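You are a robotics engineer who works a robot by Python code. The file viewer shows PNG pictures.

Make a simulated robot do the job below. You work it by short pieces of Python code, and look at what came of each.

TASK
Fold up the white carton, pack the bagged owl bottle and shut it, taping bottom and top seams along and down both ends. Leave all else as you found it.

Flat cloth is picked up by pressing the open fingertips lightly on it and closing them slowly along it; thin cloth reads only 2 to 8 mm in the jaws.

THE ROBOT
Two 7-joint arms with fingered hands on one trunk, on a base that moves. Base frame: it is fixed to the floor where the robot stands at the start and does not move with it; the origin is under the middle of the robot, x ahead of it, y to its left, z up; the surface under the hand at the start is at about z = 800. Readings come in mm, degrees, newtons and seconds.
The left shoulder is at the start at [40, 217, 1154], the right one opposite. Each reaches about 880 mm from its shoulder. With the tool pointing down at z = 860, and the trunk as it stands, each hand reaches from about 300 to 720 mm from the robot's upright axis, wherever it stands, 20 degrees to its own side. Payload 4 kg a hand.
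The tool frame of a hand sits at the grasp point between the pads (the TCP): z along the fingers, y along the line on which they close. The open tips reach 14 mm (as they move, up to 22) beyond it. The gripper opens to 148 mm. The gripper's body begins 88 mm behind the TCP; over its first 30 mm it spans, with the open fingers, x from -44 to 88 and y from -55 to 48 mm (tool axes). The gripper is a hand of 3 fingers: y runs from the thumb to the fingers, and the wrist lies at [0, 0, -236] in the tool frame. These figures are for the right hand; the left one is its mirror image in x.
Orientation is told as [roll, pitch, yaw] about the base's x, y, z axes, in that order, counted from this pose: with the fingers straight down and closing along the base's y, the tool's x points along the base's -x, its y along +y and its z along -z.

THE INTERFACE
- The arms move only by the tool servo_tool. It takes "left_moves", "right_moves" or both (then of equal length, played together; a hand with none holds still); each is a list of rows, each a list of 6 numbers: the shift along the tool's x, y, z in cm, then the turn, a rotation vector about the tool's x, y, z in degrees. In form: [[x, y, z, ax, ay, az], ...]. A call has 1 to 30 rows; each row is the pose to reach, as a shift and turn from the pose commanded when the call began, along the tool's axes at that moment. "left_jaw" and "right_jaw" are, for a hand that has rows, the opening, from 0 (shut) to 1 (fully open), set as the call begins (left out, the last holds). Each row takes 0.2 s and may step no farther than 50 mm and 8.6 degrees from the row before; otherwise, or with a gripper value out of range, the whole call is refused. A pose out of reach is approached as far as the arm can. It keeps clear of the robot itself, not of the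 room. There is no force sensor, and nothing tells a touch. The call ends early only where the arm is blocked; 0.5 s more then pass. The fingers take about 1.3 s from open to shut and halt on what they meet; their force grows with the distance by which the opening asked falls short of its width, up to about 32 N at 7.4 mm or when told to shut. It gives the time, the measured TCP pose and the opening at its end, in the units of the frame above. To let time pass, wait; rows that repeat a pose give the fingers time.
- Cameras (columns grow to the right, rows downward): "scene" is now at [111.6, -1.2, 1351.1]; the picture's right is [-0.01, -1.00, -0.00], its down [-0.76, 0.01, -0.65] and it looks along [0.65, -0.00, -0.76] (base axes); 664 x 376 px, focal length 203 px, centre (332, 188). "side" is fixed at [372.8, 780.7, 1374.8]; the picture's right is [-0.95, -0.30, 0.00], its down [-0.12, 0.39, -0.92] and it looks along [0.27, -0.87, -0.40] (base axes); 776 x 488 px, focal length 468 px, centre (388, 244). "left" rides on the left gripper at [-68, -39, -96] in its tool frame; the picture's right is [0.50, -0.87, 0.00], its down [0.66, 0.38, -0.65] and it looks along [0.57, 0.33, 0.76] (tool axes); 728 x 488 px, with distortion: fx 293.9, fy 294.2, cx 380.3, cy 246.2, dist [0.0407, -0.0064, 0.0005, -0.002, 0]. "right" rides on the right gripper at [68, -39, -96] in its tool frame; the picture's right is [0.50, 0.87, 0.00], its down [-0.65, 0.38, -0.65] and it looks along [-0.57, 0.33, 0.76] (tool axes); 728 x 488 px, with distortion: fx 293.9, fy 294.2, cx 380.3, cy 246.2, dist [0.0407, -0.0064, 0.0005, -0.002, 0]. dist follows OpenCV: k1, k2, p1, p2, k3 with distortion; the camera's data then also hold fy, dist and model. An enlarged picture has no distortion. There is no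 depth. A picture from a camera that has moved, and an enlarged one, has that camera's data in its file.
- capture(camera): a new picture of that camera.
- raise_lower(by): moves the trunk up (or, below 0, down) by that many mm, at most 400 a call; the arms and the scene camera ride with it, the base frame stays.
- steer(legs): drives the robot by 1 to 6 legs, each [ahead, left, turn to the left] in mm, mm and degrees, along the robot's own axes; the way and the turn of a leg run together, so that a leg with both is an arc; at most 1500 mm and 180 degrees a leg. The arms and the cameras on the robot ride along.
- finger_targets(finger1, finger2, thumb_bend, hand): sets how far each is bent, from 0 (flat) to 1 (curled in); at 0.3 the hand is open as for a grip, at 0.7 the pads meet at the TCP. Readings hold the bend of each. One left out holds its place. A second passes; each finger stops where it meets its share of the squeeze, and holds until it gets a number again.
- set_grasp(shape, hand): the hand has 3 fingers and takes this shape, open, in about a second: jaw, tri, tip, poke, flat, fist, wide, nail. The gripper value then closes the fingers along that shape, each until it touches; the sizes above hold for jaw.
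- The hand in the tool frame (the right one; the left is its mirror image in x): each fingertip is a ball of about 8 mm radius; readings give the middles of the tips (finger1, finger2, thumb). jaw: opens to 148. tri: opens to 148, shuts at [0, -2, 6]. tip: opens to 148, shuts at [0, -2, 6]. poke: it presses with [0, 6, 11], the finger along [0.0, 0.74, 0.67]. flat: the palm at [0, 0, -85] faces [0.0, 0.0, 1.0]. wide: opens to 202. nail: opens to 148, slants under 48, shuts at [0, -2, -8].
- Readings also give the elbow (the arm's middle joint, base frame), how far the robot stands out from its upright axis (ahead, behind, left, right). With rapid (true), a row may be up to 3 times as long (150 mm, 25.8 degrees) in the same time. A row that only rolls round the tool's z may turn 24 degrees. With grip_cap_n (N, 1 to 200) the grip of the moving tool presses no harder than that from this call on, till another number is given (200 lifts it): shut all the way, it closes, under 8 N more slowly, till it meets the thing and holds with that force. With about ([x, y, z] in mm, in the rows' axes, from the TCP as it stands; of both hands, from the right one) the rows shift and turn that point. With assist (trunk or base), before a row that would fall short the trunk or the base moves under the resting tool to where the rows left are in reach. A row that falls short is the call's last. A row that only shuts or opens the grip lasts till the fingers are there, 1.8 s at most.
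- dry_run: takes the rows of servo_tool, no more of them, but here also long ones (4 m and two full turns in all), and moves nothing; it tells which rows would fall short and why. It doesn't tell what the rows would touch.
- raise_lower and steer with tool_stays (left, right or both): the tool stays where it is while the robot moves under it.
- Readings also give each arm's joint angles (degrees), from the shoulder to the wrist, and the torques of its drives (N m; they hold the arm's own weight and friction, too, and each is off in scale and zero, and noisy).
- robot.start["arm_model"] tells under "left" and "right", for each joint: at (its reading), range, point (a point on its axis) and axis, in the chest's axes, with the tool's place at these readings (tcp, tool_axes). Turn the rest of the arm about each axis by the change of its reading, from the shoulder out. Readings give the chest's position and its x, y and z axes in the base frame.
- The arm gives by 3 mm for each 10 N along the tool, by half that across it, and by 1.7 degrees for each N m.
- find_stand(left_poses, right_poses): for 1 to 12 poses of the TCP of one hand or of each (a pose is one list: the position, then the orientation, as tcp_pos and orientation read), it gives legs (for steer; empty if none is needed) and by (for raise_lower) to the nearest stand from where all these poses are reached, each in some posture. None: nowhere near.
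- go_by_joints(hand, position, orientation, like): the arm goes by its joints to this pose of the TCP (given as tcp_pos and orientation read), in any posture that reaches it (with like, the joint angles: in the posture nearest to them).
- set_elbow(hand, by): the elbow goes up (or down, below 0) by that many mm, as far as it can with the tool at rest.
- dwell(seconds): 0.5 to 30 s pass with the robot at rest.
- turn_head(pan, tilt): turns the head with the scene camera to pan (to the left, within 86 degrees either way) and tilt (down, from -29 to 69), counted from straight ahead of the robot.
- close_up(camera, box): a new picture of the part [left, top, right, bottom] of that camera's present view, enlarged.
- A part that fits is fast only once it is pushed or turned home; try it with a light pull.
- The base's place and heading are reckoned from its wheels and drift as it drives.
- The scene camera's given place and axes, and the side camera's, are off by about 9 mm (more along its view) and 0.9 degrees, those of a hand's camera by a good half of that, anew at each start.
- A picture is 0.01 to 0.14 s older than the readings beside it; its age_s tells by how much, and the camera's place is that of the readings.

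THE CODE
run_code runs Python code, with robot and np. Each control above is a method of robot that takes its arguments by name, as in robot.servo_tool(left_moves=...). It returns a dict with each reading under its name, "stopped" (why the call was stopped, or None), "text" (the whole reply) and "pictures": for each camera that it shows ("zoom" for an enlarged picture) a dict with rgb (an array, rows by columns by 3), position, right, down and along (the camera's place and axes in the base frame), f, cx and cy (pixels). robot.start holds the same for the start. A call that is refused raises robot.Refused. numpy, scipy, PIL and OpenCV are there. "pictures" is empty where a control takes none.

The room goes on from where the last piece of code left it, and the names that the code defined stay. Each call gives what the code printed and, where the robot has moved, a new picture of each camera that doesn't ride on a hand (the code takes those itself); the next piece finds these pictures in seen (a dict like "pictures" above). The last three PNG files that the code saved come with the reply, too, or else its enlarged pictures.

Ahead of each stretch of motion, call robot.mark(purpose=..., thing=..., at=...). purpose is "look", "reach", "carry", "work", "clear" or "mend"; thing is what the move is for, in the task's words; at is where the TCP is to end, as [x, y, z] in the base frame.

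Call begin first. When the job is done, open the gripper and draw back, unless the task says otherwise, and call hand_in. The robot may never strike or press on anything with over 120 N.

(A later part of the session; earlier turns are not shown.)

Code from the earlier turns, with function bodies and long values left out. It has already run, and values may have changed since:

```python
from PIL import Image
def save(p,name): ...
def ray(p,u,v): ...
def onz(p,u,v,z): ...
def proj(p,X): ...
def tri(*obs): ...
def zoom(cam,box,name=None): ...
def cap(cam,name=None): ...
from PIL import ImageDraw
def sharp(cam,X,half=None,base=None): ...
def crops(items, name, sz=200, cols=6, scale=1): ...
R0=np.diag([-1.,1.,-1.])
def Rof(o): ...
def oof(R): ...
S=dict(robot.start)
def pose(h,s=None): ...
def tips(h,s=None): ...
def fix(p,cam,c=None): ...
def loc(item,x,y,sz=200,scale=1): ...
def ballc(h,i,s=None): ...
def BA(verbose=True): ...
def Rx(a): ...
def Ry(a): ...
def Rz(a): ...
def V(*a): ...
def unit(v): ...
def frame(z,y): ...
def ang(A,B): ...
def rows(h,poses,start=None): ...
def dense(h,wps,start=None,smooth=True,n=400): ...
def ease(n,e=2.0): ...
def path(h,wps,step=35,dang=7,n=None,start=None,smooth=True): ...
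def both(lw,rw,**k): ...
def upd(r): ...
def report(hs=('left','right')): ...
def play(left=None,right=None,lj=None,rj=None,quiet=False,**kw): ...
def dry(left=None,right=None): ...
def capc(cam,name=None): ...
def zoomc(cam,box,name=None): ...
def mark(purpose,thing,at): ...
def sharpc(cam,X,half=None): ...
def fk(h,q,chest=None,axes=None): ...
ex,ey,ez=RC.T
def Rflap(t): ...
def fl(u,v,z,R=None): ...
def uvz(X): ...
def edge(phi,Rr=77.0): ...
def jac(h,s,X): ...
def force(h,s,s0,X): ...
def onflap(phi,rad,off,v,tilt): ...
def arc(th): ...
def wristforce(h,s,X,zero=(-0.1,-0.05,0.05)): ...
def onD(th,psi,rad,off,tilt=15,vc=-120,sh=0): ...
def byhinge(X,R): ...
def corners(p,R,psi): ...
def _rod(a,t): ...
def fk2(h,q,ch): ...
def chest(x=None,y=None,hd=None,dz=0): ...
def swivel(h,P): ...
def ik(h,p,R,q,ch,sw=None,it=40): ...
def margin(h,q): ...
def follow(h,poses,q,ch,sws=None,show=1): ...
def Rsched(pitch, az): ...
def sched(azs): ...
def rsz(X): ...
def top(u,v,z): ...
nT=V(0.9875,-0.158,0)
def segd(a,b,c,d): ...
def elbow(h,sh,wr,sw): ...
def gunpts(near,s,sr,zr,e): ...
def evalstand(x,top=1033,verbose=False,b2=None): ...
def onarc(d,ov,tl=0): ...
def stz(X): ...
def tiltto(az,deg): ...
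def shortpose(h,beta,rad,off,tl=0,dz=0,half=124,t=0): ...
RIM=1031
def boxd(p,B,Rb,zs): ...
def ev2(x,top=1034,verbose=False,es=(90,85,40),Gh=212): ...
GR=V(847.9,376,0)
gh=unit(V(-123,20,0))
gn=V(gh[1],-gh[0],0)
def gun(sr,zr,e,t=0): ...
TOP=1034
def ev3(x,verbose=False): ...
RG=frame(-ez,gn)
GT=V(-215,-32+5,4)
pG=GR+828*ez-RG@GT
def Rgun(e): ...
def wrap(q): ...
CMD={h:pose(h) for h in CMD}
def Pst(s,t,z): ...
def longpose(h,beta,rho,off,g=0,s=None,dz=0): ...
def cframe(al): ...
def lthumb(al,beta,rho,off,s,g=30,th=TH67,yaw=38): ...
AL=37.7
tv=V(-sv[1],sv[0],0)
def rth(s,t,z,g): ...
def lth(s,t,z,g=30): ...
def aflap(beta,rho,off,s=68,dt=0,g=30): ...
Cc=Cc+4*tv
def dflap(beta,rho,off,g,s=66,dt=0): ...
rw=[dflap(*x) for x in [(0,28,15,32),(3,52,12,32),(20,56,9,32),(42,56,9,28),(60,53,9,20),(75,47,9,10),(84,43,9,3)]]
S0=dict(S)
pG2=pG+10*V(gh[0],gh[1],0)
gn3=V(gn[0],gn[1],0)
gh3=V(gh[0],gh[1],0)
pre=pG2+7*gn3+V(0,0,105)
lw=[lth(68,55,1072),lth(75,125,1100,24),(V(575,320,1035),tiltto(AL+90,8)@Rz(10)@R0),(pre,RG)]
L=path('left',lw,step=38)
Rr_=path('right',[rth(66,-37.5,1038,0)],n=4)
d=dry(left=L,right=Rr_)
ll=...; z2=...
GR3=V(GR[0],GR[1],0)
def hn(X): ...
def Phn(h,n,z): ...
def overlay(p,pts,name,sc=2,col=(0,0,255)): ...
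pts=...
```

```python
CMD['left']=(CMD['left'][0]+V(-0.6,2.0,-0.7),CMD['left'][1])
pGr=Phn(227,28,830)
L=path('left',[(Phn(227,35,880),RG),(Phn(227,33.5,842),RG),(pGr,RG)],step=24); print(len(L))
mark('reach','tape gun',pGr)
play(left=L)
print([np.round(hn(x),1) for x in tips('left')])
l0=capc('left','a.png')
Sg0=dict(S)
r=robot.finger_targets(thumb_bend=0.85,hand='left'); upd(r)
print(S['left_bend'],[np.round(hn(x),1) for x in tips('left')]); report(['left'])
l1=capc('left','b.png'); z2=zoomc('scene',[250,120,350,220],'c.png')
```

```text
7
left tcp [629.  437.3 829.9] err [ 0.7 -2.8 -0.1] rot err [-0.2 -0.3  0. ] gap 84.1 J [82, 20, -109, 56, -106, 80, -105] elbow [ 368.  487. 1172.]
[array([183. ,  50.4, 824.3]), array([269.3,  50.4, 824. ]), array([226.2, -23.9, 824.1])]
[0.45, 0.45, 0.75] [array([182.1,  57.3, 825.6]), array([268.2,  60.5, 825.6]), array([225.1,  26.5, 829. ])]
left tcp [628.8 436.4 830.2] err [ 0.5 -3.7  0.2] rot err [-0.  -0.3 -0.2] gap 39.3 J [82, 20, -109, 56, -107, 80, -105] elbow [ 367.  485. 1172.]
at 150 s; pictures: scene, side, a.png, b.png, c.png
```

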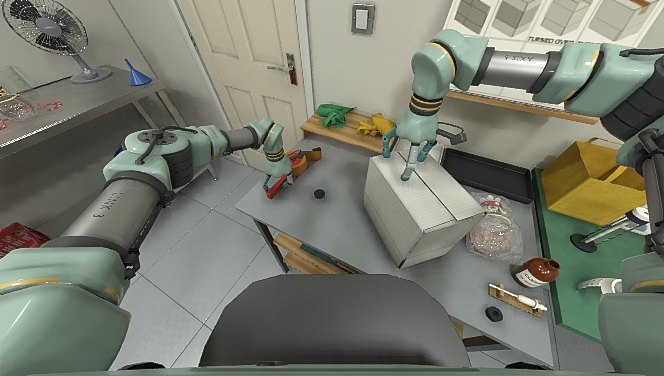

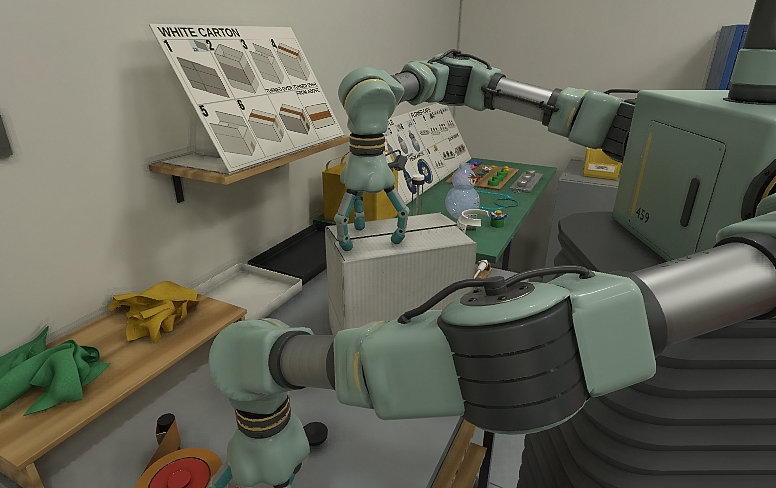

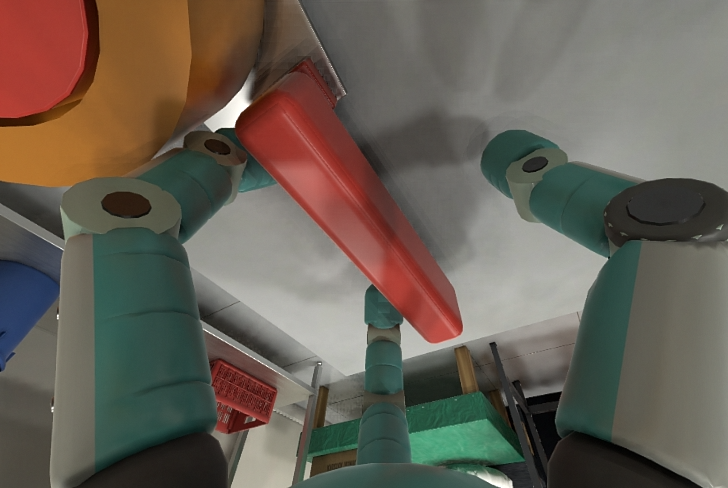

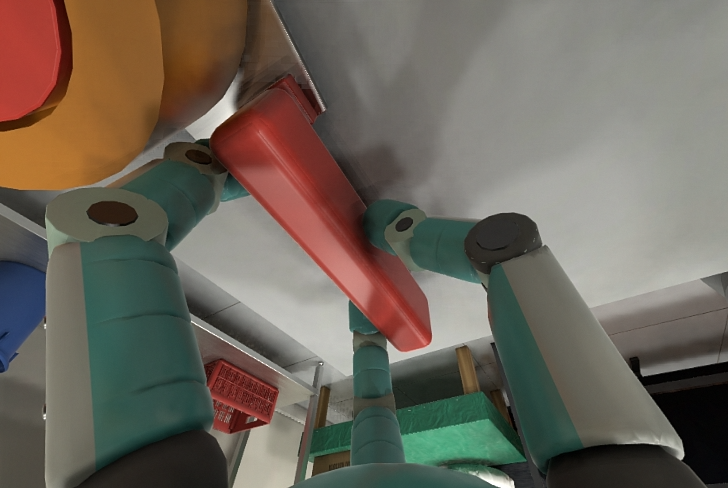

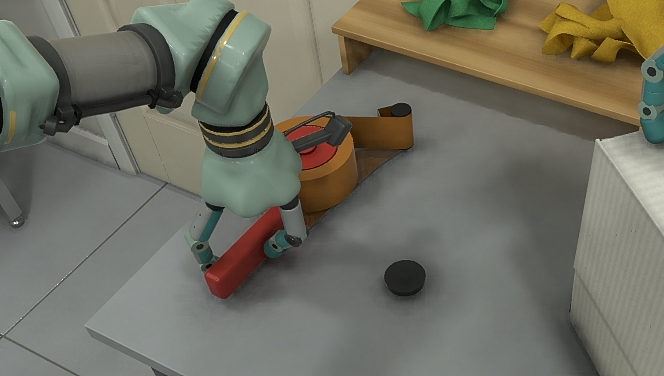

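```python
GT=V(-227,-17,2)
ch=chest()
qg=np.array(S['left_joint angles'])
def gunparts(p,R):
    ro=p+R@GT; h=R[:,0]; n=R[:,1]
    return dict(roller=(ro,30),roll=(ro+105*h+60*n,60),butt=(ro+293*h+32*n,18),hand=(p-100*R[:,2],60),cam=(p+R@V(-68,-39,-96),28),tcp=(p,60))
def cartd(X):
    q=stz(X); d=np.array([abs(q[0])-128,abs(q[1])-82,q[2]-(TOP+5)]); return np.linalg.norm(np.maximum(d,0))+min(d.max(),0)
def clear(p,R,P,ch):
    pr,Rr=pose('right'); PR=fk2('right',np.array(S['right_joint angles']),ch)[2]; m={}
    parts=gunparts(p,R); parts['wr']=(P[5],55); parts['fore']=((P[5]+P[3])/2,55); parts['elb']=(P[3],70)
    B=V(S['robot x, y, heading'][0],S['robot x, y, heading'][1],0); Rb=Rz(S['robot x, y, heading'][2])
    for k,(X,r) in parts.items():
        e=X+V(0,0,.1)
        m[k+'-cart']=cartd(X)-r
        m[k+'-rhand']=segd(X,e,pr,PR[5])-r-62
        m[k+'-rcam']=np.linalg.norm(X-(pr+Rr@V(68,-39,-96)))-r-28
        m[k+'-rarm']=min(segd(X,e,PR[5],PR[3])-50,segd(X,e,PR[3],PR[1])-65)-r
        m[k+'-table']=X[2]-r-(900 if X[0]>830 else 825)
        if k in('roller','roll','butt','cam','tcp','hand'):
            m[k+'-chest']=boxd(X,B,Rb,ch[0][2])-r
            m[k+'-plat']=max(np.linalg.norm((X-B)[:2])-235-r,X[2]-r-(ch[0][2]-113))
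        m[k+'-wall']=(X-V(412,0,0))@V(*nT[:2],0)*-1+500-r
    k=min(m,key=m.get); return k,round(m[k])
def jsim(q0,q1,n=12):
    p0=fk2('left',q0,ch)[0]; p1=fk2('left',q1,ch)[0]
    for u in np.linspace(0,1,n):
        q=q0+(q1-q0)*u; p,R,P,_=fk2('left',q,ch)
        print(round(u,2),np.round(q).astype(int).tolist(),'tcp',np.round(p).astype(int).tolist(),'roller',np.round(p+R@GT).astype(int).tolist(),'off',round(segd(p,p+.01,p0,p1)),clear(p,R,P,ch))
q0,ok,P=ik('left',Phn(260,28,1010),RG,qg,ch,sw=95); print(q0,ok)
for tgt in [gun(-50,70,88),gun(-30,70,85,t=100)]:
    q1,ok,P=ik('left',*tgt,[92,-3,-87,131,25,-75,22],ch,sw=88); print(np.round(q1),ok,np.round(P[5]))
    jsim(q0,q1)
```

```text
[  94.9   30.4  -95.8   74.2 -118.9  106.7 -108.3] True
[100.  -8. -74. 129.  42. -80.  19.] True [ 316.   66. 1332.]
0.0 [95, 30, -96, 74, -119, 107, -108] tcp [596, 445, 1010] roller [817, 392, 1008] off 0 ('roll-table', 123)
0.09 [95, 27, -94, 79, -104, 90, -97] tcp [627, 335, 1031] roller [842, 273, 1075] off 64 ('roller-wall', 89)
0.18 [96, 23, -92, 84, -90, 73, -85] tcp [635, 220, 1072] roller [844, 172, 1149] off 103 ('tcp-cart', 35)
0.27 [96, 20, -90, 89, -75, 56, -74] tcp [622, 115, 1129] roller [831, 96, 1217] off 113 ('tcp-rhand', -46)
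0.36 [97, 17, -88, 94, -60, 39, -62] tcp [595, 31, 1196] roller [811, 42, 1266] off 101 ('tcp-rhand', -70)
0.45 [97, 13, -86, 99, -46, 22, -51] tcp [564, -29, 1263] roller [788, 2, 1290] off 80 ('roll-rhand', -59)
0.55 [97, 10, -84, 104, -31, 5, -39] tcp [538, -68, 1322] roller [760, -31, 1287] off 68 ('roll-rarm', -59)
0.64 [98, 6, -82, 109, -16, -12, -27] tcp [519, -92, 1363] roller [722, -63, 1263] off 70 ('roll-rarm', -82)
0.73 [98, 3, -80, 114, -2, -29, -16] tcp [506, -107, 1383] roller [671, -92, 1226] off 71 ('roll-rarm', -70)
0.82 [99, -1, -78, 119, 13, -46, -4] tcp [495, -117, 1381] roller [607, -113, 1183] off 61 ('roll-rarm', -52)
0.91 [99, -4, -76, 124, 27, -63, 7] tcp [480, -122, 1361] roller [537, -122, 1141] off 36 ('roll-rarm', -64)
1.0 [100, -8, -74, 129, 42, -80, 19] tcp [460, -120, 1332] roller [468, -116, 1104] off 0 ('roll-rarm', -58)
[102.   8. -71. 146.  47. -81.  27.] True [ 280.  164. 1332.]
0.0 [95, 30, -96, 74, -119, 107, -108] tcp [596, 445, 1010] roller [817, 392, 1008] off 0 ('roll-table', 123)
0.09 [96, 28, -94, 81, -104, 90, -96] tcp [621, 339, 1034] roller [836, 280, 1079] off 67 ('roller-wall', 95)
0.18 [96, 26, -91, 87, -89, 73, -84] tcp [623, 230, 1079] roller [833, 188, 1156] off 110 ('tcp-cart', 50)
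0.27 [97, 24, -89, 94, -74, 55, -71] tcp [603, 133, 1140] roller [814, 120, 1224] off 124 ('tcp-rhand', -23)
0.36 [98, 22, -87, 100, -58, 38, -59] tcp [570, 58, 1211] roller [789, 74, 1271] off 115 ('roll-rhand', -56)
0.45 [98, 20, -85, 107, -43, 21, -47] tcp [534, 8, 1280] roller [759, 41, 1292] off 94 ('roll-rhand', -107)
0.55 [99, 18, -82, 113, -28, 4, -35] tcp [504, -20, 1338] roller [724, 12, 1287] off 78 ('roll-rarm', -76)
0.64 [100, 16, -80, 120, -13, -13, -22] tcp [482, -35, 1377] roller [677, -14, 1262] off 75 ('roll-rarm', -54)
0.73 [100, 14, -78, 126, 2, -30, -10] tcp [467, -40, 1393] roller [619, -35, 1225] off 77 ('roll-rarm', -15)
0.82 [101, 12, -76, 133, 17, -47, 2] tcp [454, -41, 1388] roller [553, -46, 1183] off 67 ('roll-rarm', -1)
0.91 [101, 10, -73, 139, 32, -64, 15] tcp [440, -35, 1365] roller [484, -44, 1141] off 39 ('roll-rarm', -9)
1.0 [102, 8, -71, 146, 47, -81, 27] tcp [424, -22, 1332] roller [423, -25, 1104] off 0 ('roll-rarm', -1)
at 150 s; pictures: none, as the robot has not moved
```

```python
qr=np.array(S['right_joint angles']); PR0=fk2('right',qr,ch)[2]; print(swivel('right',PR0),np.round(PR0))
def clear2(p,R,P,ch,pr,Rr,PR,top=3):
    m={}
    parts=gunparts(p,R); parts['wr']=(P[5],55); parts['fore']=((P[5]+P[3])/2,55); parts['elb']=(P[3],70)
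    B=V(S['robot x, y, heading'][0],S['robot x, y, heading'][1],0); Rb=Rz(S['robot x, y, heading'][2])
    for k,(X,r) in parts.items():
        e=X+V(0,0,.1)
        if k!='roller': m[k+'-cart']=cartd(X)-r
        m[k+'-rhand']=segd(X,e,pr,PR[5])-r-62
        m[k+'-rcam']=np.linalg.norm(X-(pr+Rr@V(68,-39,-96)))-r-28
        m[k+'-rfore']=segd(X,e,PR[5],PR[3])-50-r
        m[k+'-rupper']=segd(X,e,PR[3],PR[1])-68-r
        m[k+'-table']=X[2]-r-(900 if X[0]>830 else 825)
        if k in('roller','roll','butt','cam','tcp','hand'):
            m[k+'-chest']=boxd(X,B,Rb,ch[0][2])-r
            m[k+'-plat']=max(np.linalg.norm((X-B)[:2])-235-r,X[2]-r-(ch[0][2]-113))
        m[k+'-wall']=-(X-V(412,0,0))@V(*nT[:2],0)+500-r
    return [(k,round(m[k])) for k in sorted(m,key=m.get)[:top]]
pr,Rr=pose('right')
for sw in (40,60,80,102,125,145):
    q,ok,PR=ik('right',pr,Rr,qr,ch,sw=sw,it=80); print('sw',sw,ok,np.round(q).astype(int).tolist(),'elb',np.round(PR[3]))
    for x in [(-45,-30,88),(-12,-55,88),(-12,0,88),(25,12,80)]:
        ql,ok,P=ik('left',*gun(*x),[92,-3,-87,131,25,-75,22],ch,sw=85)
        print('   ',x,clear2(*gun(*x),P,ch,pr,Rr,PR))
```

```text
98.87635736813654 [[ 187.  -65. 1227.]
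 [ 209. -132. 1228.]
 [ 310. -167. 1249.]
 [ 557. -222. 1299.]
 [ 604. -141. 1299.]
 [ 643.   44. 1288.]
 [ 643.   44. 1233.]]
sw 40 False [65, 22, -34, 97, -221, 193, 18] elb [ 555. -144. 1107.]
    (-45, -30, 88) [('roll-rupper', -89), ('tcp-rupper', -38), ('hand-rupper', -8)]
    (-12, -55, 88) [('roll-rupper', -73), ('tcp-rupper', -44), ('tcp-rfore', -8)]
    (-12, 0, 88) [('roll-rupper', -116), ('roll-rfore', -2), ('roller-rupper', 3)]
    (25, 12, 80) [('roll-rupper', -74), ('roll-rfore', -30), ('tcp-rfore', -22)]
sw 60 True [75, 31, -54, 97, -179, 167, 52] elb [ 564. -189. 1158.]
    (-45, -30, 88) [('tcp-rupper', -53), ('roll-rupper', -53), ('hand-rupper', 0)]
    (-12, -55, 88) [('tcp-rupper', -44), ('roll-rupper', -26), ('tcp-rfore', -8)]
    (-12, 0, 88) [('roll-rupper', -70), ('tcp-rupper', -12), ('tcp-rfore', 9)]
    (25, 12, 80) [('roll-rupper', -46), ('tcp-rfore', -31), ('roll-rfore', -10)]
sw 80 True [89, 37, -77, 97, -136, 128, 85] elb [ 566. -216. 1227.]
    (-45, -30, 88) [('tcp-rupper', -56), ('roll-rupper', -7), ('hand-rupper', 7)]
    (-12, -55, 88) [('tcp-rupper', -28), ('tcp-rfore', 5), ('butt-rupper', 12)]
    (-12, 0, 88) [('tcp-rupper', -24), ('roll-rupper', -23), ('tcp-rfore', -1)]
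    (25, 12, 80) [('tcp-rfore', -40), ('roll-rupper', -7), ('tcp-rhand', 22)]
sw 102 True [106, 36, -104, 97, -109, 101, 98] elb [ 556. -219. 1309.]
    (-45, -30, 88) [('tcp-rupper', -38), ('butt-rupper', -20), ('hand-rupper', 13)]
    (-12, -55, 88) [('tcp-rupper', 0), ('butt-rupper', 5), ('roll-cart', 21)]
    (-12, 0, 88) [('tcp-rupper', -24), ('tcp-rfore', 0), ('butt-rupper', 13)]
    (25, 12, 80) [('tcp-rfore', -41), ('butt-rfore', 10), ('tcp-rhand', 22)]
sw 125 True [122, 30, -131, 97, -85, 78, 101] elb [ 534. -191. 1386.]
    (-45, -30, 88) [('butt-rupper', -23), ('tcp-rupper', -8), ('hand-rupper', 17)]
    (-12, -55, 88) [('butt-rupper', 17), ('roll-cart', 21), ('tcp-rupper', 32)]
    (-12, 0, 88) [('butt-rupper', -9), ('tcp-rupper', -8), ('tcp-rfore', 13)]
    (25, 12, 80) [('tcp-rfore', -31), ('butt-rfore', -19), ('tcp-rhand', 22)]
sw 145 True [131, 20, -150, 97, -63, 61, 95] elb [ 508. -144. 1439.]
    (-45, -30, 88) [('butt-rupper', -1), ('tcp-rupper', 17), ('hand-rupper', 18)]
    (-12, -55, 88) [('roll-cart', 21), ('butt-rupper', 38), ('hand-plat', 40)]
    (-12, 0, 88) [('butt-rupper', -4), ('tcp-rupper', 13), ('hand-rupper', 28)]
    (25, 12, 80) [('butt-rfore', -27), ('tcp-rfore', -18), ('tcp-rhand', 22)]
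at 150 s; pictures: none, as the robot has not moved
```

```python
from scipy.optimize import differential_evolution
nT3=V(nT[0],nT[1],0)
def lpts(p,R):
    ro=p+R@GT; h=R[:,0]; n=R[:,1]; z=R[:,2]; o=[]
    for k in (170,210,250,285): o.append((ro+k*h+32*n,18))
    for a in np.linspace(0,2*np.pi,9)[:-1]: o.append((ro+(105+28*np.cos(a))*h+(60+28*np.sin(a))*n,36))
    o.append((ro+10*n,32))
    for f in (V(52,32,-15),V(-52,32,-15),V(52,32,-45),V(-52,32,-45),V(0,-40,-45)): o.append((p+R@f,16))
    o+= [(p-120*z,58),(p-175*z,45),(p-236*z,58),(p+R@V(-68,-39,-100),28)]
    return np.array([a for a,b in o]),np.array([b for a,b in o],float)
def psd(X,a,b):
    v=b-a; u=np.clip((X-a)@v/max(v@v,1e-9),0,1); return np.linalg.norm(X-(a+u[:,None]*v),axis=1)
def armd(X,r,SR,ER,WR,pr,Rr):
    return dict(up=(psd(X,SR,ER)-58-r).min(),elb=(np.linalg.norm(X-ER,axis=1)-78-r).min(),fore=(psd(X,ER,WR)-52-r).min(),hand=(psd(X,WR,pr-40*Rr[:,2])-62-r).min(),cam=(np.linalg.norm(X-(pr+Rr@V(68,-39,-100)),axis=1)-28-r).min())
def bodyd(X,r,B,hd,zs):
    q=(X-B)@Rz(hd)-V(0,0,zs); d=np.linalg.norm(np.maximum(np.abs(q-V(-10,0,-25))-V(125,150,95),0),axis=1)
    return dict(chest=(d-r).min(),plat=np.maximum(np.linalg.norm((X-B)[:,:2],axis=1)-235-r,X[:,2]-r-(zs-113)).min())
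def ev4(x,verbose=False,ph2=None):
    bx,by,hd,zs,swr,swl,swr2=x
    B=V(bx,by,0); Rb=Rz(hd); m={}
    def put(k,v): m[k]=min(m.get(k,1e9),v)
    put('edge',(-(B-V(412,0,0))@nT3-285)*3+30)
    SL=B+Rb@V(40,217,0)+zs*ez; SR=B+Rb@V(40,-217,0)+zs*ez
    H1=rth(66,-35,TOP+10,0); H2=ph2 or rth(40,-55,TOP+10,35)
    for ph,g in [(1,(-40,-30,88)),(1,(-12,-55,88)),(1,(-12,0,88)),(1,(20,12,82)),(2,(20,12,82)),(2,(80,12,68)),(2,(130,12,60)),(2,(190,12,50)),(2,(252,12,40)),(2,(264,-55,40))]:
        p,R=gun(*g); X,r=lpts(p,R); WL=p-236*R[:,2]; EL=elbow('left',SL,WL,swl)
        D=np.linalg.norm(WL-SL); put('Lnear',D-262); put('Lfar',(648-D)*2)
        pr,Rr=H1 if ph==1 else H2; WR=pr-236*Rr[:,2]; ER=elbow('right',SR,WR,swr if ph==1 else swr2); put('Rfar',650-np.linalg.norm(WR-SR))
        put('Rbend',(125-np.degrees(np.arccos(unit(WR-ER)@Rr[:,2])))*4)
        if ph==1 or g[0]<100:
            for k,v in armd(X,r,SR,ER,WR,pr,Rr).items():
                if k not in('hand','cam'): put(k+str(ph),v)
        for k,v in bodyd(X,r,B,hd,zs).items(): put(k,v)
    if verbose: print(np.round(x,1),{k:round(v) for k,v in m.items()})
    return -min(m.values())
ev4([102.8,60.4,18.6,1228,99,88,99],True); ev4([102.8,60.4,18.6,1228,120,88,99],True)
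for bnds in ([(40,140),(-60,120),(-15,35),(1150,1320),(85,120),(80,95),(85,110)],):
    res=differential_evolution(ev4,bnds,seed=1,maxiter=40,popsize=10,tol=.01,polish=False); ev4(res.x,True)
```

```text
[ 102.8   60.4   18.6 1228.    99.    88.    99. ] {'edge': 120, 'Lnear': 64, 'Lfar': 15, 'Rfar': 125, 'Rbend': 149, 'up1': -7, 'elb1': 41, 'fore1': 9, 'chest': 40, 'plat': 33, 'up2': 67, 'elb2': 106, 'fore2': 85}
[ 102.8   60.4   18.6 1228.   120.    88.    99. ] {'edge': 120, 'Lnear': 64, 'Lfar': 15, 'Rfar': 125, 'Rbend': 161, 'up1': -10, 'elb1': 24, 'fore1': -7, 'chest': 40, 'plat': 33, 'up2': 67, 'elb2': 106, 'fore2': 85}
[ 118.2  -15.6   19.7 1173.6  106.1   88.1  101.9] {'edge': 38, 'Lnear': 18, 'Lfar': 18, 'Rfar': 127, 'Rbend': 148, 'up1': 18, 'elb1': 54, 'fore1': 18, 'chest': 50, 'plat': 55, 'up2': 80, 'elb2': 133, 'fore2': 86}
at 150 s; pictures: none, as the robot has not moved
```

```python
def armd2(X,r,PR,pr,Rr):
    SR,ER,WR=PR[1],PR[3],PR[5]; u=unit(ER-SR); f=unit(WR-ER)
    return dict(up=min((psd(X,SR,ER)-36-r).min(),(psd(X,SR,SR+130*u)-55-r).min(),(psd(X,ER-90*u,ER)-48-r).min()),elb=(np.linalg.norm(X-ER,axis=1)-70-r).min(),fore=(psd(X,ER,WR)-42-r).min(),hand=(psd(X,WR,pr-40*Rr[:,2])-62-r).min(),cam=(np.linalg.norm(X-(pr+Rr@V(68,-39,-100)),axis=1)-28-r).min())
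def clr(p,R,top=3,right=None):
    X,r=lpts(p,R); ch=chest()
    if right is None: PR=fk2('right',np.array(S['right_joint angles']),ch)[2]; pr,Rr=pose('right')
    else: PR,pr,Rr=right
    m=armd2(X,r,PR,pr,Rr); b=S['robot x, y, heading']; m.update(bodyd(X,r,V(b[0],b[1],0),b[2],ch[0][2]))
    m['cart']=min(cartd(x)-k for x,k in zip(X,r)); m['table']=(X[:,2]-r-np.where(X[:,0]>830,900,815)).min(); m['wall']=(520-(X-V(412,0,0))@nT3-r).min()
    return [(k,round(m[k])) for k in sorted(m,key=m.get)[:top]]
def atwrist(W,R): return (np.array(W,float)+236*R[:,2],R)
ch=chest()
q0,ok,P=ik('left',Phn(240,32,930),RG,qg,ch,sw=88); print(np.round(q0),ok)
qA,ok,P=ik('left',*atwrist((540,450,1275),Rgun(62)),[88,19,-90,62,-6,32,38],ch,sw=92); print(np.round(qA),ok)
PA=[]
for u in np.linspace(0,1,11):
    q=q0+(qA-q0)*u; p,R,P,_=fk2('left',q,ch); PA.append((p,R))
    print(round(u,2),np.round(q).astype(int).tolist(),'tcp',np.round(p).astype(int).tolist(),'roller',np.round(p+R@GT).astype(int).tolist(),clr(p,R))
wB=[gun(150,40,72,t=160),gun(60,42,80,t=130),gun(0,40,85,t=70),gun(-34,15,88,t=20),gun(-32,-35,88,t=0)]
PB=path('left',wB,step=40,start=PA[-1])
o=follow('left',PB,qA,ch,sws=[90]*len(PB),show=0)
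for (p,R),(q,ok,P) in zip(PB,o): print(ok,np.round(q).astype(int).tolist(),'tcp',np.round(p).astype(int).tolist(),'roller',np.round(stz(p+R@GT)).astype(int).tolist(),round(np.linalg.norm(P[5]-P[1])),clr(p,R))
for g in [(-12,-55,88),(-12,0,88),(20,12,82)]: print(g,clr(*gun(*g),top=5))
```

```text
[  83.   26.  -88.   66. -128.  104. -111.] True
[ 97.  39. -93.  90.  -5.  24.  27.] True
0.0 [83, 26, -88, 66, -128, 104, -111] tcp [616, 446, 930] roller [837, 393, 928] [('table', -4), ('wall', 130), ('cart', 235)]
0.1 [84, 28, -88, 68, -116, 96, -98] tcp [625, 408, 946] roller [852, 395, 961] [('table', 27), ('wall', 118), ('cart', 228)]
0.2 [86, 29, -89, 71, -104, 88, -84] tcp [633, 370, 970] roller [857, 402, 985] [('table', 50), ('wall', 115), ('cart', 200)]
0.3 [87, 30, -89, 73, -91, 80, -70] tcp [639, 335, 1001] roller [854, 410, 999] [('table', 62), ('wall', 122), ('cart', 177)]
0.4 [89, 32, -90, 75, -79, 72, -56] tcp [644, 303, 1037] roller [840, 415, 1002] [('table', 63), ('wall', 137), ('cart', 143)]
0.5 [90, 33, -90, 78, -67, 64, -42] tcp [650, 278, 1079] roller [816, 409, 996] [('cart', 118), ('table', 127), ('hand', 127)]
0.6 [91, 34, -91, 80, -54, 56, -28] tcp [655, 259, 1123] roller [783, 391, 988] [('hand', 103), ('cart', 126), ('table', 135)]
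0.7 [93, 35, -91, 82, -42, 48, -14] tcp [661, 249, 1167] roller [742, 358, 984] [('hand', 94), ('cart', 113), ('fore', 131)]
0.8 [94, 37, -92, 85, -30, 40, -1] tcp [668, 247, 1209] roller [698, 312, 992] [('cart', 91), ('hand', 100), ('fore', 122)]
0.9 [96, 38, -92, 87, -18, 32, 13] tcp [676, 252, 1245] roller [653, 259, 1019] [('hand', 77), ('cart', 84), ('fore', 141)]
1.0 [97, 39, -93, 90, -5, 24, 27] tcp [684, 263, 1275] roller [613, 206, 1067] [('hand', 56), ('cart', 59), ('fore', 98)]
True [96, 40, -90, 93, -11, 21, 33] tcp [673, 256, 1277] roller [126, 167, 1068] 490 [('hand', 54), ('cart', 59), ('fore', 94)]
True [97, 42, -90, 101, -14, 14, 39] tcp [647, 237, 1283] roller [101, 168, 1070] 460 [('hand', 51), ('cart', 61), ('fore', 87)]
True [98, 43, -90, 110, -34, 6, 61] tcp [618, 212, 1288] roller [73, 167, 1072] 425 [('hand', 50), ('cart', 60), ('fore', 85)]
True [99, 43, -89, 117, -129, 6, 155] tcp [590, 187, 1293] roller [45, 164, 1073] 393 [('hand', 47), ('cart', 58), ('fore', 83)]
True [99, 42, -88, 124, -159, 14, 179] tcp [563, 159, 1296] roller [16, 159, 1074] 361 [('hand', 49), ('cart', 54), ('fore', 79)]
True [100, 40, -87, 131, -167, 23, 182] tcp [536, 132, 1299] roller [-12, 153, 1075] 332 [('cart', 49), ('hand', 58), ('fore', 81)]
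True [100, 36, -85, 136, -172, 34, 181] tcp [512, 102, 1301] roller [-40, 144, 1076] 307 [('cart', 42), ('plat', 64), ('hand', 70)]
True [100, 30, -83, 140, -176, 45, 177] tcp [492, 69, 1303] roller [-66, 130, 1076] 289 [('cart', 30), ('plat', 51), ('hand', 83)]
True [100, 23, -81, 141, -179, 56, 172] tcp [479, 33, 1302] roller [-91, 110, 1075] 282 [('cart', 15), ('plat', 48), ('up', 82)]
True [99, 15, -80, 141, -182, 66, 168] tcp [470, -4, 1302] roller [-113, 86, 1074] 283 [('cart', 5), ('up', 53), ('plat', 53)]
True [99, 7, -79, 139, -185, 73, 163] tcp [464, -42, 1300] roller [-134, 59, 1072] 293 [('cart', 6), ('up', 29), ('chest', 60)]
True [97, 0, -81, 136, -190, 78, 160] tcp [461, -79, 1288] roller [-153, 33, 1061] 306 [('cart', 10), ('up', 16), ('chest', 45)]
True [94, -5, -85, 134, -196, 80, 158] tcp [463, -103, 1261] roller [-163, 12, 1033] 318 [('cart', 13), ('up', 22), ('chest', 39)]
True [91, -5, -89, 132, -200, 78, 160] tcp [470, -109, 1237] roller [-160, 3, 1009] 326 [('cart', 10), ('up', 17), ('chest', 44)]
True [90, -5, -90, 131, -202, 77, 160] tcp [474, -110, 1226] roller [-158, 0, 999] 329 [('cart', 8), ('up', 15), ('chest', 47)]
(-12, -55, 88) [('cart', -12), ('up', 29), ('plat', 35), ('fore', 52), ('elb', 54)]
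(-12, 0, 88) [('cart', -12), ('up', 26), ('fore', 49), ('elb', 51), ('chest', 66)]
(20, 12, 82) [('cart', -24), ('fore', 16), ('hand', 38), ('up', 50), ('cam', 58)]
at 150 s; pictures: none, as the robot has not moved
```

```python
def jsim2(q0,q1,n=11):
    p0=fk2('left',q0,ch)[0]; p1=fk2('left',q1,ch)[0]
    for u in np.linspace(0,1,n):
        q=q0+(q1-q0)*u; p,R,P,_=fk2('left',q,ch)
        print(round(u,2),np.round(q).astype(int).tolist(),'tcp',np.round(p).astype(int).tolist(),'roller',np.round(p+R@GT).astype(int).tolist(),'off',round(psd(p[None],p0,p1)[0]),clr(p,R))
lift=(Phn(250,45,985),RG)
q0,ok,P=ik('left',*lift,qg,ch,sw=90)
for tgt in [gun(75,60,80,t=160),gun(40,60,83,t=120)]:
  for sw in (90,):
    q1,ok,P=ik('left',*tgt,[100,36,-85,136,8,-34,1],ch,sw=sw); print(np.round(q1),ok,np.round(P[5]))
    jsim2(q0,q1)
```

```text
[104.  37. -83. 140.  30. -38.  18.] True [ 341.  288. 1321.]
0.0 [89, 29, -90, 68, -125, 109, -114] tcp [608, 461, 985] roller [830, 407, 983] off 0 [('table', 51), ('wall', 140), ('cart', 253)]
0.1 [91, 30, -89, 75, -110, 94, -101] tcp [627, 383, 1011] roller [846, 337, 1049] off 50 [('wall', 112), ('table', 115), ('cart', 209)]
0.2 [92, 31, -89, 83, -94, 79, -87] tcp [629, 302, 1052] roller [847, 280, 1116] off 84 [('wall', 103), ('cart', 158), ('hand', 167)]
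0.3 [94, 32, -88, 90, -79, 65, -74] tcp [617, 228, 1107] roller [835, 239, 1171] off 99 [('cart', 106), ('wall', 109), ('hand', 112)]
0.4 [95, 32, -87, 97, -63, 50, -61] tcp [594, 169, 1169] roller [815, 212, 1206] off 95 [('hand', 59), ('cart', 91), ('fore', 108)]
0.5 [97, 33, -87, 104, -47, 35, -48] tcp [568, 127, 1231] roller [786, 189, 1218] off 77 [('hand', 20), ('fore', 71), ('cart', 82)]
0.6 [98, 34, -86, 112, -32, 21, -35] tcp [543, 102, 1286] roller [747, 167, 1209] off 56 [('hand', -10), ('fore', 31), ('cam', 97)]
0.7 [100, 35, -85, 119, -16, 6, -22] tcp [524, 91, 1326] roller [695, 142, 1184] off 40 [('hand', -20), ('fore', 19), ('cam', 76)]
0.8 [101, 36, -85, 126, -1, -9, -8] tcp [510, 89, 1346] roller [628, 117, 1153] off 37 [('hand', -20), ('fore', 37), ('cam', 77)]
0.9 [103, 37, -84, 133, 15, -24, 5] tcp [499, 93, 1343] roller [551, 97, 1122] off 28 [('hand', 22), ('cart', 58), ('fore', 78)]
1.0 [104, 37, -83, 140, 30, -38, 18] tcp [485, 102, 1321] roller [469, 86, 1094] off 0 [('plat', 45), ('cart', 65), ('hand', 92)]
[103.  25. -79. 142.  35. -55.  21.] True [ 329.  228. 1321.]
0.0 [89, 29, -90, 68, -125, 109, -114] tcp [608, 461, 985] roller [830, 407, 983] off 0 [('table', 51), ('wall', 140), ('cart', 253)]
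0.1 [91, 29, -89, 76, -109, 92, -100] tcp [634, 367, 1013] roller [851, 316, 1057] off 59 [('wall', 104), ('table', 123), ('cart', 195)]
0.2 [92, 28, -88, 83, -93, 76, -87] tcp [638, 271, 1059] roller [851, 241, 1134] off 98 [('wall', 92), ('cart', 131), ('hand', 138)]
0.3 [93, 28, -87, 90, -77, 60, -73] tcp [623, 184, 1121] roller [837, 188, 1199] off 111 [('hand', 70), ('cart', 79), ('wall', 97)]
0.4 [95, 27, -86, 98, -61, 43, -60] tcp [596, 116, 1190] roller [815, 151, 1240] off 101 [('hand', 7), ('fore', 62), ('cart', 84)]
0.5 [96, 27, -85, 105, -45, 27, -47] tcp [564, 70, 1258] roller [785, 123, 1254] off 79 [('hand', -43), ('fore', 6), ('cam', 78)]
0.6 [97, 27, -84, 112, -29, 11, -33] tcp [536, 44, 1314] roller [746, 96, 1242] off 59 [('hand', -73), ('fore', -35), ('cam', 40)]
0.7 [99, 26, -83, 120, -13, -6, -20] tcp [516, 33, 1350] roller [692, 69, 1212] off 52 [('hand', -60), ('fore', -24), ('cam', 28)]
0.8 [100, 26, -82, 127, 3, -22, -6] tcp [501, 29, 1363] roller [624, 46, 1172] off 52 [('hand', -64), ('cam', 12), ('fore', 15)]
0.9 [101, 25, -80, 134, 19, -38, 7] tcp [489, 32, 1352] roller [546, 32, 1132] off 36 [('hand', 17), ('cam', 40), ('cart', 59)]
1.0 [103, 25, -79, 142, 35, -55, 21] tcp [473, 41, 1321] roller [466, 33, 1094] off 0 [('cart', 36), ('plat', 45), ('up', 83)]
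at 150 s; pictures: none, as the robot has not moved
```

```python
q1=np.array([98,50,-90,108,8,-20,18.])
jsim2(q0,q1)
p1,R1,P1,_=fk2('left',q1,ch); print(np.round(P1[5]),np.round(P1[3]),oof(R1),np.round(R1,2),swivel('left',P1))
wB=[gun(75,52,80,t=160),gun(0,45,85,t=75),gun(-36,18,88,t=22),gun(-32,-35,88,t=0)]
PB=path('left',wB,step=40,start=(p1,R1))
for sw in (80,100):
  o=follow('left',PB,q1,ch,sws=[sw]*len(PB),show=0)
  for (p,R),(q,ok,P) in list(zip(PB,o))[::2]: print(ok,np.round(q).astype(int).tolist(),'tcp',np.round(p).astype(int).tolist(),'roller',np.round(stz(p+R@GT)).astype(int).tolist(),round(np.linalg.norm(P[5]-P[1])),clr(p,R))
```

```text
0.0 [89, 29, -90, 68, -125, 109, -114] tcp [608, 461, 985] roller [830, 407, 983] off 0 [('table', 51), ('wall', 140), ('cart', 253)]
0.1 [90, 31, -90, 72, -112, 96, -101] tcp [624, 420, 999] roller [848, 392, 1029] off 37 [('table', 95), ('wall', 120), ('cart', 242)]
0.2 [91, 33, -90, 76, -99, 83, -87] tcp [638, 377, 1024] roller [860, 388, 1073] off 71 [('wall', 109), ('table', 137), ('cart', 212)]
0.3 [92, 35, -90, 80, -85, 70, -74] tcp [648, 337, 1061] roller [863, 393, 1109] off 99 [('wall', 108), ('table', 171), ('cart', 189)]
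0.4 [93, 37, -90, 84, -72, 57, -61] tcp [655, 305, 1106] roller [858, 405, 1131] off 116 [('wall', 115), ('cart', 150), ('hand', 165)]
0.5 [94, 40, -90, 88, -59, 44, -48] tcp [660, 285, 1156] roller [845, 417, 1137] off 120 [('wall', 131), ('hand', 132), ('cart', 152)]
0.6 [95, 42, -90, 92, -45, 32, -35] tcp [665, 279, 1207] roller [824, 422, 1129] off 112 [('hand', 117), ('fore', 149), ('wall', 152)]
0.7 [95, 44, -90, 96, -32, 19, -22] tcp [670, 286, 1251] roller [796, 416, 1113] off 92 [('hand', 123), ('fore', 143), ('cart', 172)]
0.8 [96, 46, -90, 100, -19, 6, -8] tcp [675, 306, 1285] roller [763, 397, 1096] off 64 [('hand', 153), ('cart', 162), ('fore', 173)]
0.9 [97, 48, -90, 104, -5, -7, 5] tcp [678, 333, 1305] roller [726, 368, 1085] off 32 [('hand', 142), ('cart', 161), ('fore', 185)]
1.0 [98, 50, -90, 108, 8, -20, 18] tcp [678, 366, 1309] roller [690, 334, 1084] off 0 [('hand', 134), ('cart', 166), ('fore', 169)]
[ 461.  454. 1287.] [ 228.  607. 1263.] [116.4  78.2 -86.3] [[-0.  -0.4  0.9]
 [ 0.2 -0.9 -0.4]
 [ 1.   0.2  0.1]] 89.22356517470655
True [88, 50, -76, 110, 30, -23, -7] tcp [667, 357, 1309] roller [260, 222, 1084] 423 [('hand', 126), ('cart', 157), ('fore', 162)]
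True [89, 53, -75, 121, 34, -26, -6] tcp [613, 308, 1311] roller [184, 222, 1085] 375 [('hand', 95), ('cart', 120), ('fore', 132)]
True [90, 52, -74, 131, 37, -31, -4] tcp [562, 249, 1312] roller [104, 214, 1086] 330 [('hand', 86), ('cart', 106), ('fore', 118)]
True [92, 47, -73, 138, 39, -37, 1] tcp [519, 183, 1312] roller [27, 195, 1086] 297 [('hand', 86), ('cart', 90), ('plat', 90)]
True [93, 37, -72, 141, 42, -43, 4] tcp [489, 111, 1313] roller [-43, 165, 1086] 285 [('plat', 49), ('cart', 64), ('hand', 90)]
True [93, 21, -71, 143, 42, -62, 12] tcp [471, 34, 1311] roller [-93, 116, 1083] 276 [('cart', 25), ('plat', 44), ('up', 79)]
True [91, 5, -72, 139, 41, -78, 14] tcp [461, -43, 1303] roller [-137, 61, 1076] 291 [('cart', 10), ('up', 25), ('chest', 56)]
True [86, -6, -79, 134, 32, -82, 14] tcp [461, -104, 1261] roller [-164, 12, 1034] 317 [('cart', 14), ('up', 22), ('chest', 37)]
True [82, -5, -85, 131, 24, -77, 13] tcp [474, -110, 1226] roller [-158, 0, 999] 329 [('cart', 8), ('up', 15), ('chest', 47)]
True [110, 50, -107, 110, -15, -22, 49] tcp [667, 357, 1309] roller [260, 222, 1084] 423 [('hand', 126), ('cart', 157), ('fore', 162)]
True [114, 52, -108, 121, -10, -24, 46] tcp [613, 308, 1311] roller [184, 222, 1085] 374 [('hand', 95), ('cart', 120), ('fore', 132)]
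True [116, 52, -107, 131, -4, -27, 43] tcp [562, 249, 1312] roller [104, 214, 1086] 330 [('hand', 86), ('cart', 106), ('fore', 118)]
True [116, 47, -103, 138, 4, -31, 40] tcp [519, 183, 1312] roller [27, 195, 1086] 297 [('hand', 86), ('cart', 90), ('plat', 90)]
True [113, 39, -97, 141, 12, -36, 37] tcp [489, 111, 1313] roller [-43, 165, 1086] 285 [('plat', 49), ('cart', 64), ('hand', 90)]
True [110, 24, -90, 143, 24, -55, 34] tcp [471, 34, 1311] roller [-93, 116, 1083] 276 [('cart', 25), ('plat', 44), ('up', 79)]
True [107, 8, -86, 139, 31, -71, 34] tcp [461, -43, 1303] roller [-137, 61, 1076] 291 [('cart', 10), ('up', 25), ('chest', 56)]
True [102, -4, -90, 134, 26, -79, 34] tcp [461, -104, 1261] roller [-164, 12, 1034] 317 [('cart', 14), ('up', 22), ('chest', 37)]
True [98, -5, -96, 131, 19, -77, 35] tcp [474, -110, 1226] roller [-158, 0, 999] 329 [('cart', 8), ('up', 15), ('chest', 47)]
at 150 s; pictures: none, as the robot has not moved
```

```python
CMD['left']=(CMD['left'][0]+V(0.5,-2,0),CMD['left'][1])
mark('carry','tape gun',gun(-32,-35,88)[0])
L=path('left',[(Phn(227,28,870),RG),(Phn(236,35,935),RG),lift],step=28); print(len(L))
play(left=L)
print(S['left_bend'],[np.round(pose('left')[1].T@(x-pose('left')[0]),1) for x in tips('left')])
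print('F',force('left',S,Sg0,pose('left')[0]))
l2=capc('left','a.png'); z2=zoomc('scene',[230,70,350,190],'b.png'); sd=capc('side')
```

```text
8
left tcp [606.2 460.7 984.3] err [-2.2  0.2 -0.7] rot err [-0.2  0.2 -0.1] gap 39.6 J [100, 28, -111, 70, -104, 93, -107] elbow [ 336.  523. 1274.]
[0.44, 0.45, 0.75] [array([-44.5,  34.4,   6.2]), array([43.4, 34.7,  4.6]), array([-0.8,  2. ,  1.2])]
F (array([-2.3, -0.8, -5.7]), [-0.24, -1.64, -0.14, -1.19, -0.02, 0.18, -0.02])
at 153 s; pictures: scene, side, a.png, b.png
```

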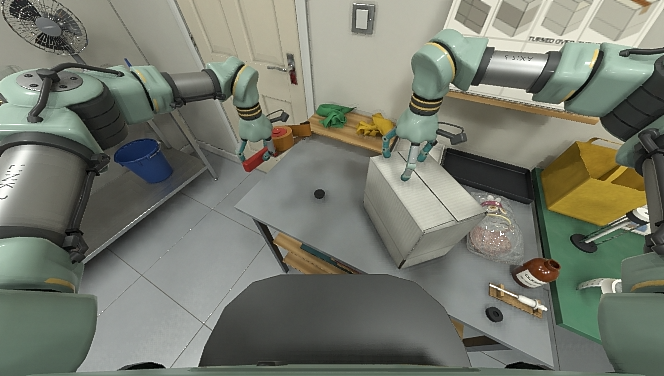

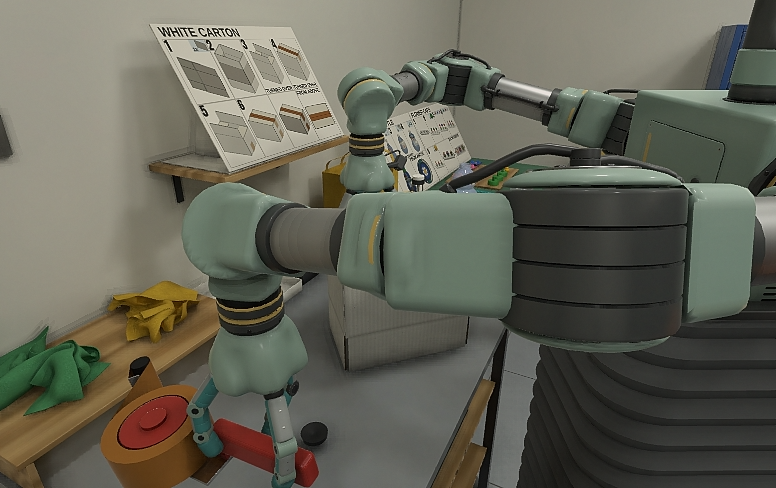

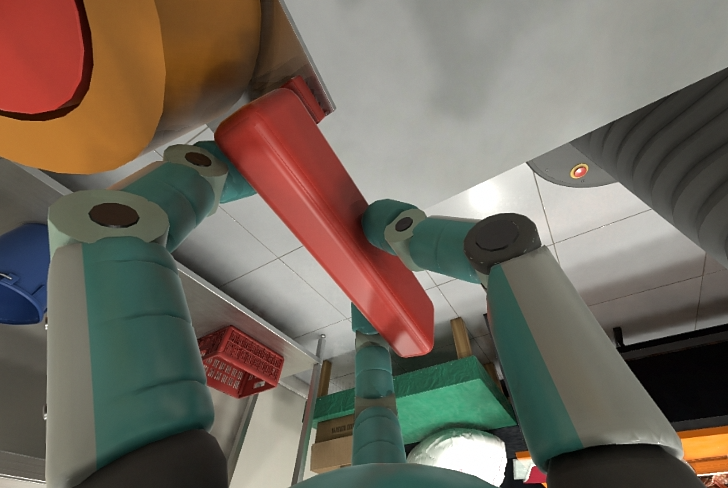

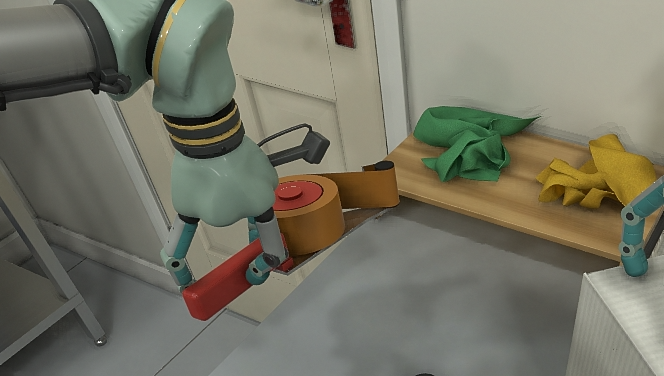

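```python
za=zoomc('side',[95,345,225,488],'a.png'); zb=zoomc('scene',[265,105,325,165],'b.png')
```

```text
at 153 s; pictures: a.png, b.png
```

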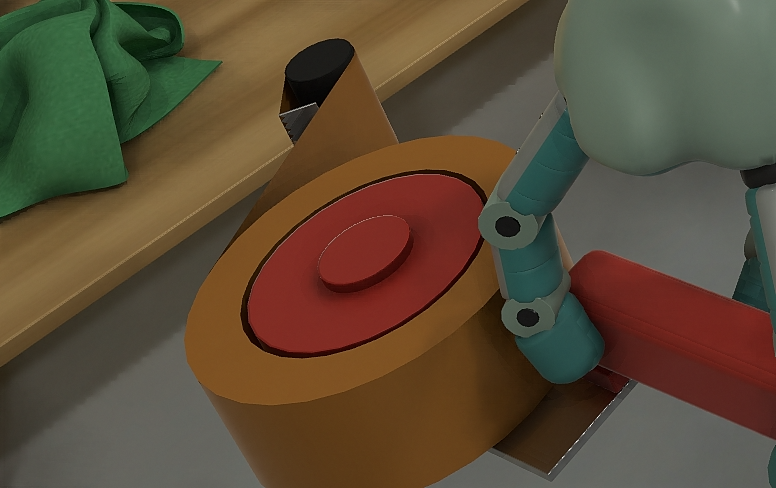

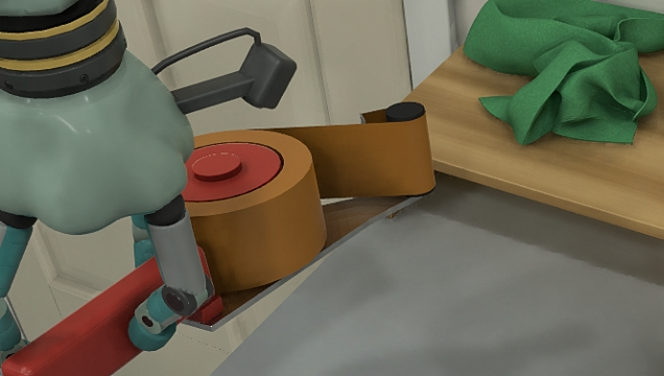

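```python
def intool(X,h='left'):
    p,R=pose(h); return R.T@(np.array(X)-p)
X,e=tri((za,320,60),(zb,406,110)); print('roller top',X,e,intool(X))
X2,e=tri((za,364,248),(zb,217,163)); print('hub',X2,e,intool(X2))
X3,e=tri((za,553,478),(z2,272,262)); print('plate corner?',e,intool(X3))
print('plate corner (left cam)',intool(tri((zb,212,330),(l2,336,108))[0]),tri((zb,212,330),(l2,336,108))[1])
print('plate corner2',intool(tri((za,553,478),(l2,180,150))[0]))
```

```text
roller top [826.4 408.9 989.5] [0.2, 0.2] [-225.7  -15.5   -5.9]
hub [733.8 485.5 995.9] [0.0, 0.0] [-121.9   45.1  -12.2]
plate corner? [5.9, 5.9] [-60.   43.3  51.9]
plate corner (left cam) [-43.5  -0.5  33.9] [0.3, 0.3]
plate corner2 [-52.7  58.7  33.2]
at 153 s; pictures: none, as the robot has not moved
```

```python
jsim2(np.array(S['left_joint angles']),q1,7)
r=robot.go_by_joints(hand='left',position=[float(x) for x in p1],orientation=[float(x) for x in oof(R1)],like=[float(x) for x in q1]); upd(r)
print(r['stopped']); CMD['left']=(p1,R1); report()
print(S['left_bend'],[np.round(intool(x),1) for x in tips('left')],S['chest position'])
l2=capc('left','a.png')
```

```text
0.0 [100, 28, -111, 70, -104, 93, -107] tcp [603, 460, 987] roller [824, 407, 985] off 0 [('table', 134), ('wall', 145), ('cart', 253)]
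0.17 [99, 32, -107, 76, -86, 74, -86] tcp [627, 383, 1011] roller [851, 394, 1049] off 69 [('table', 114), ('wall', 118), ('cart', 215)]
0.33 [99, 36, -104, 83, -67, 56, -66] tcp [648, 320, 1068] roller [855, 410, 1094] off 113 [('wall', 119), ('table', 155), ('cart', 163)]
0.5 [99, 39, -100, 89, -48, 37, -45] tcp [664, 286, 1146] roller [835, 431, 1104] off 123 [('hand', 128), ('wall', 143), ('cart', 145)]
0.67 [99, 43, -97, 95, -29, 18, -24] tcp [676, 288, 1223] roller [795, 428, 1089] off 99 [('hand', 123), ('fore', 147), ('cart', 170)]
0.83 [98, 46, -93, 102, -11, -1, -3] tcp [681, 319, 1282] roller [743, 391, 1075] off 53 [('hand', 155), ('cart', 156), ('fore', 190)]
1.0 [98, 50, -90, 108, 8, -20, 18] tcp [678, 366, 1309] roller [690, 334, 1084] off 0 [('hand', 134), ('cart', 166), ('fore', 170)]
Traceback (most recent call last):
  File "code115", line 2, in <module>
    r=robot.go_by_joints(hand='left',position=[float(x) for x in p1],orientation=[float(x) for x in oof(R1)],like=[float(x) for x in q1]); upd(r)
Refused: it found no way there; nothing moved
at 153 s; pictures: scene, side
```

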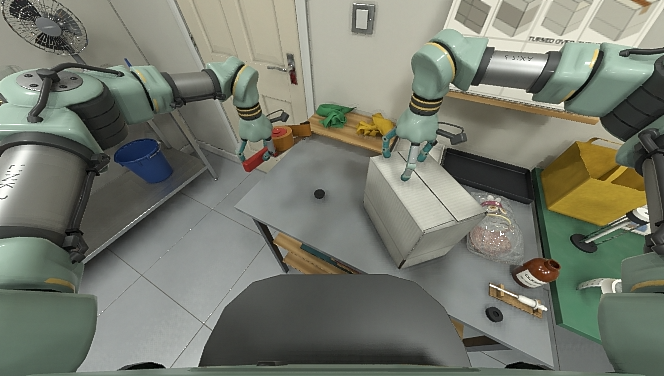

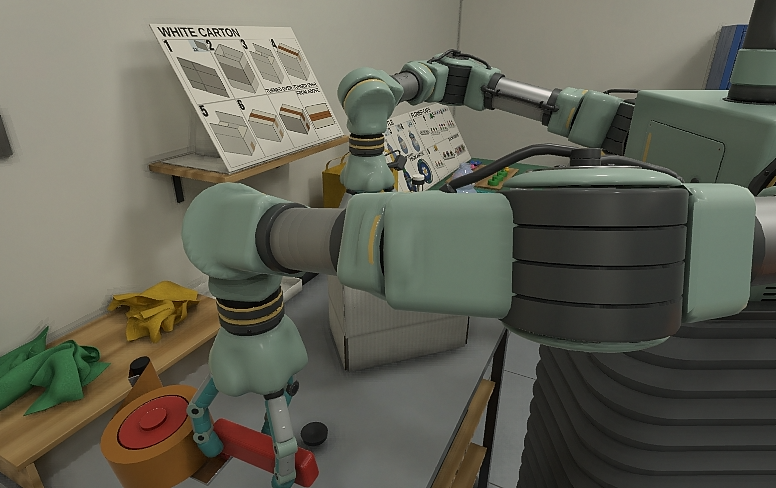

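```python
qn=np.array(S['left_joint angles'])
def jpath(h,q0,q1,n,start=None):
    ch=chest(); out=[]; pa,Ra=fk2(h,q0,ch)[:2]; ps,Rs=start or CMD[h]; dp=ps-pa; dR=Rs@Ra.T
    for u in ease(n):
        p,R,_,_=fk2(h,q0+(q1-q0)*u,ch); out.append((p+dp,dR@R))
    return out
PA=jpath('left',qn,q1,14)
wB=[gun(75,52,80,t=140),gun(0,48,85,t=55),gun(-36,20,88,t=12),gun(-32,-35,88,t=0)]
PB=path('left',wB,step=70,start=PA[-1]); print(len(PB))
d=dry(left=PA)
d=dry(left=PA+PB)
pe,Re=PB[-1]
for a in (60,-60):
    d=dry(left=PA+PB+[(pe,Re@Rz(a/2)),(pe,Re@Rz(a))])
print([k for k in d.keys()])
```

```text
11
every row is in reach
left fingertips at the last pose, as now bent (base frame): [[676.0, 325.0, 1270.0], [673.0, 343.0, 1356.0], [683.0, 365.0, 1307.0]]
every row is in reach
left fingertips at the last pose, as now bent (base frame): [[449.0, -135.0, 1184.0], [450.0, -132.0, 1272.0], [472.0, -111.0, 1227.0]]
left hand would fall short: row 26, 27 (row 26: the arm would meet the other arm; short by 1.0 mm and 28.0 degrees; another posture of the arm reaches the last pose; with assist the robot looks for a place from which the rows are in reach)
left fingertips at the last pose, as now bent (base frame): [[492.0, -102.0, 1175.0], [432.0, -146.0, 1221.0], [473.0, -110.0, 1225.0]]
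left hand would fall short: row 27 (row 27: the arm would meet the robot's body; short by 0.0 mm and 173.0 degrees; the last pose is in reach with the trunk moved by 50.0 mm; with assist the robot looks for a place from which the rows are in reach)
left fingertips at the last pose, as now bent (base frame): [[433.0, -147.0, 1236.0], [494.0, -99.0, 1277.0], [473.0, -110.0, 1228.0]]
['stopped', 'text', 'left hand would fall short', 'left fingertips at the last pose, as now bent (base frame)', 'pictures']
at 153 s; pictures: scene, side
```

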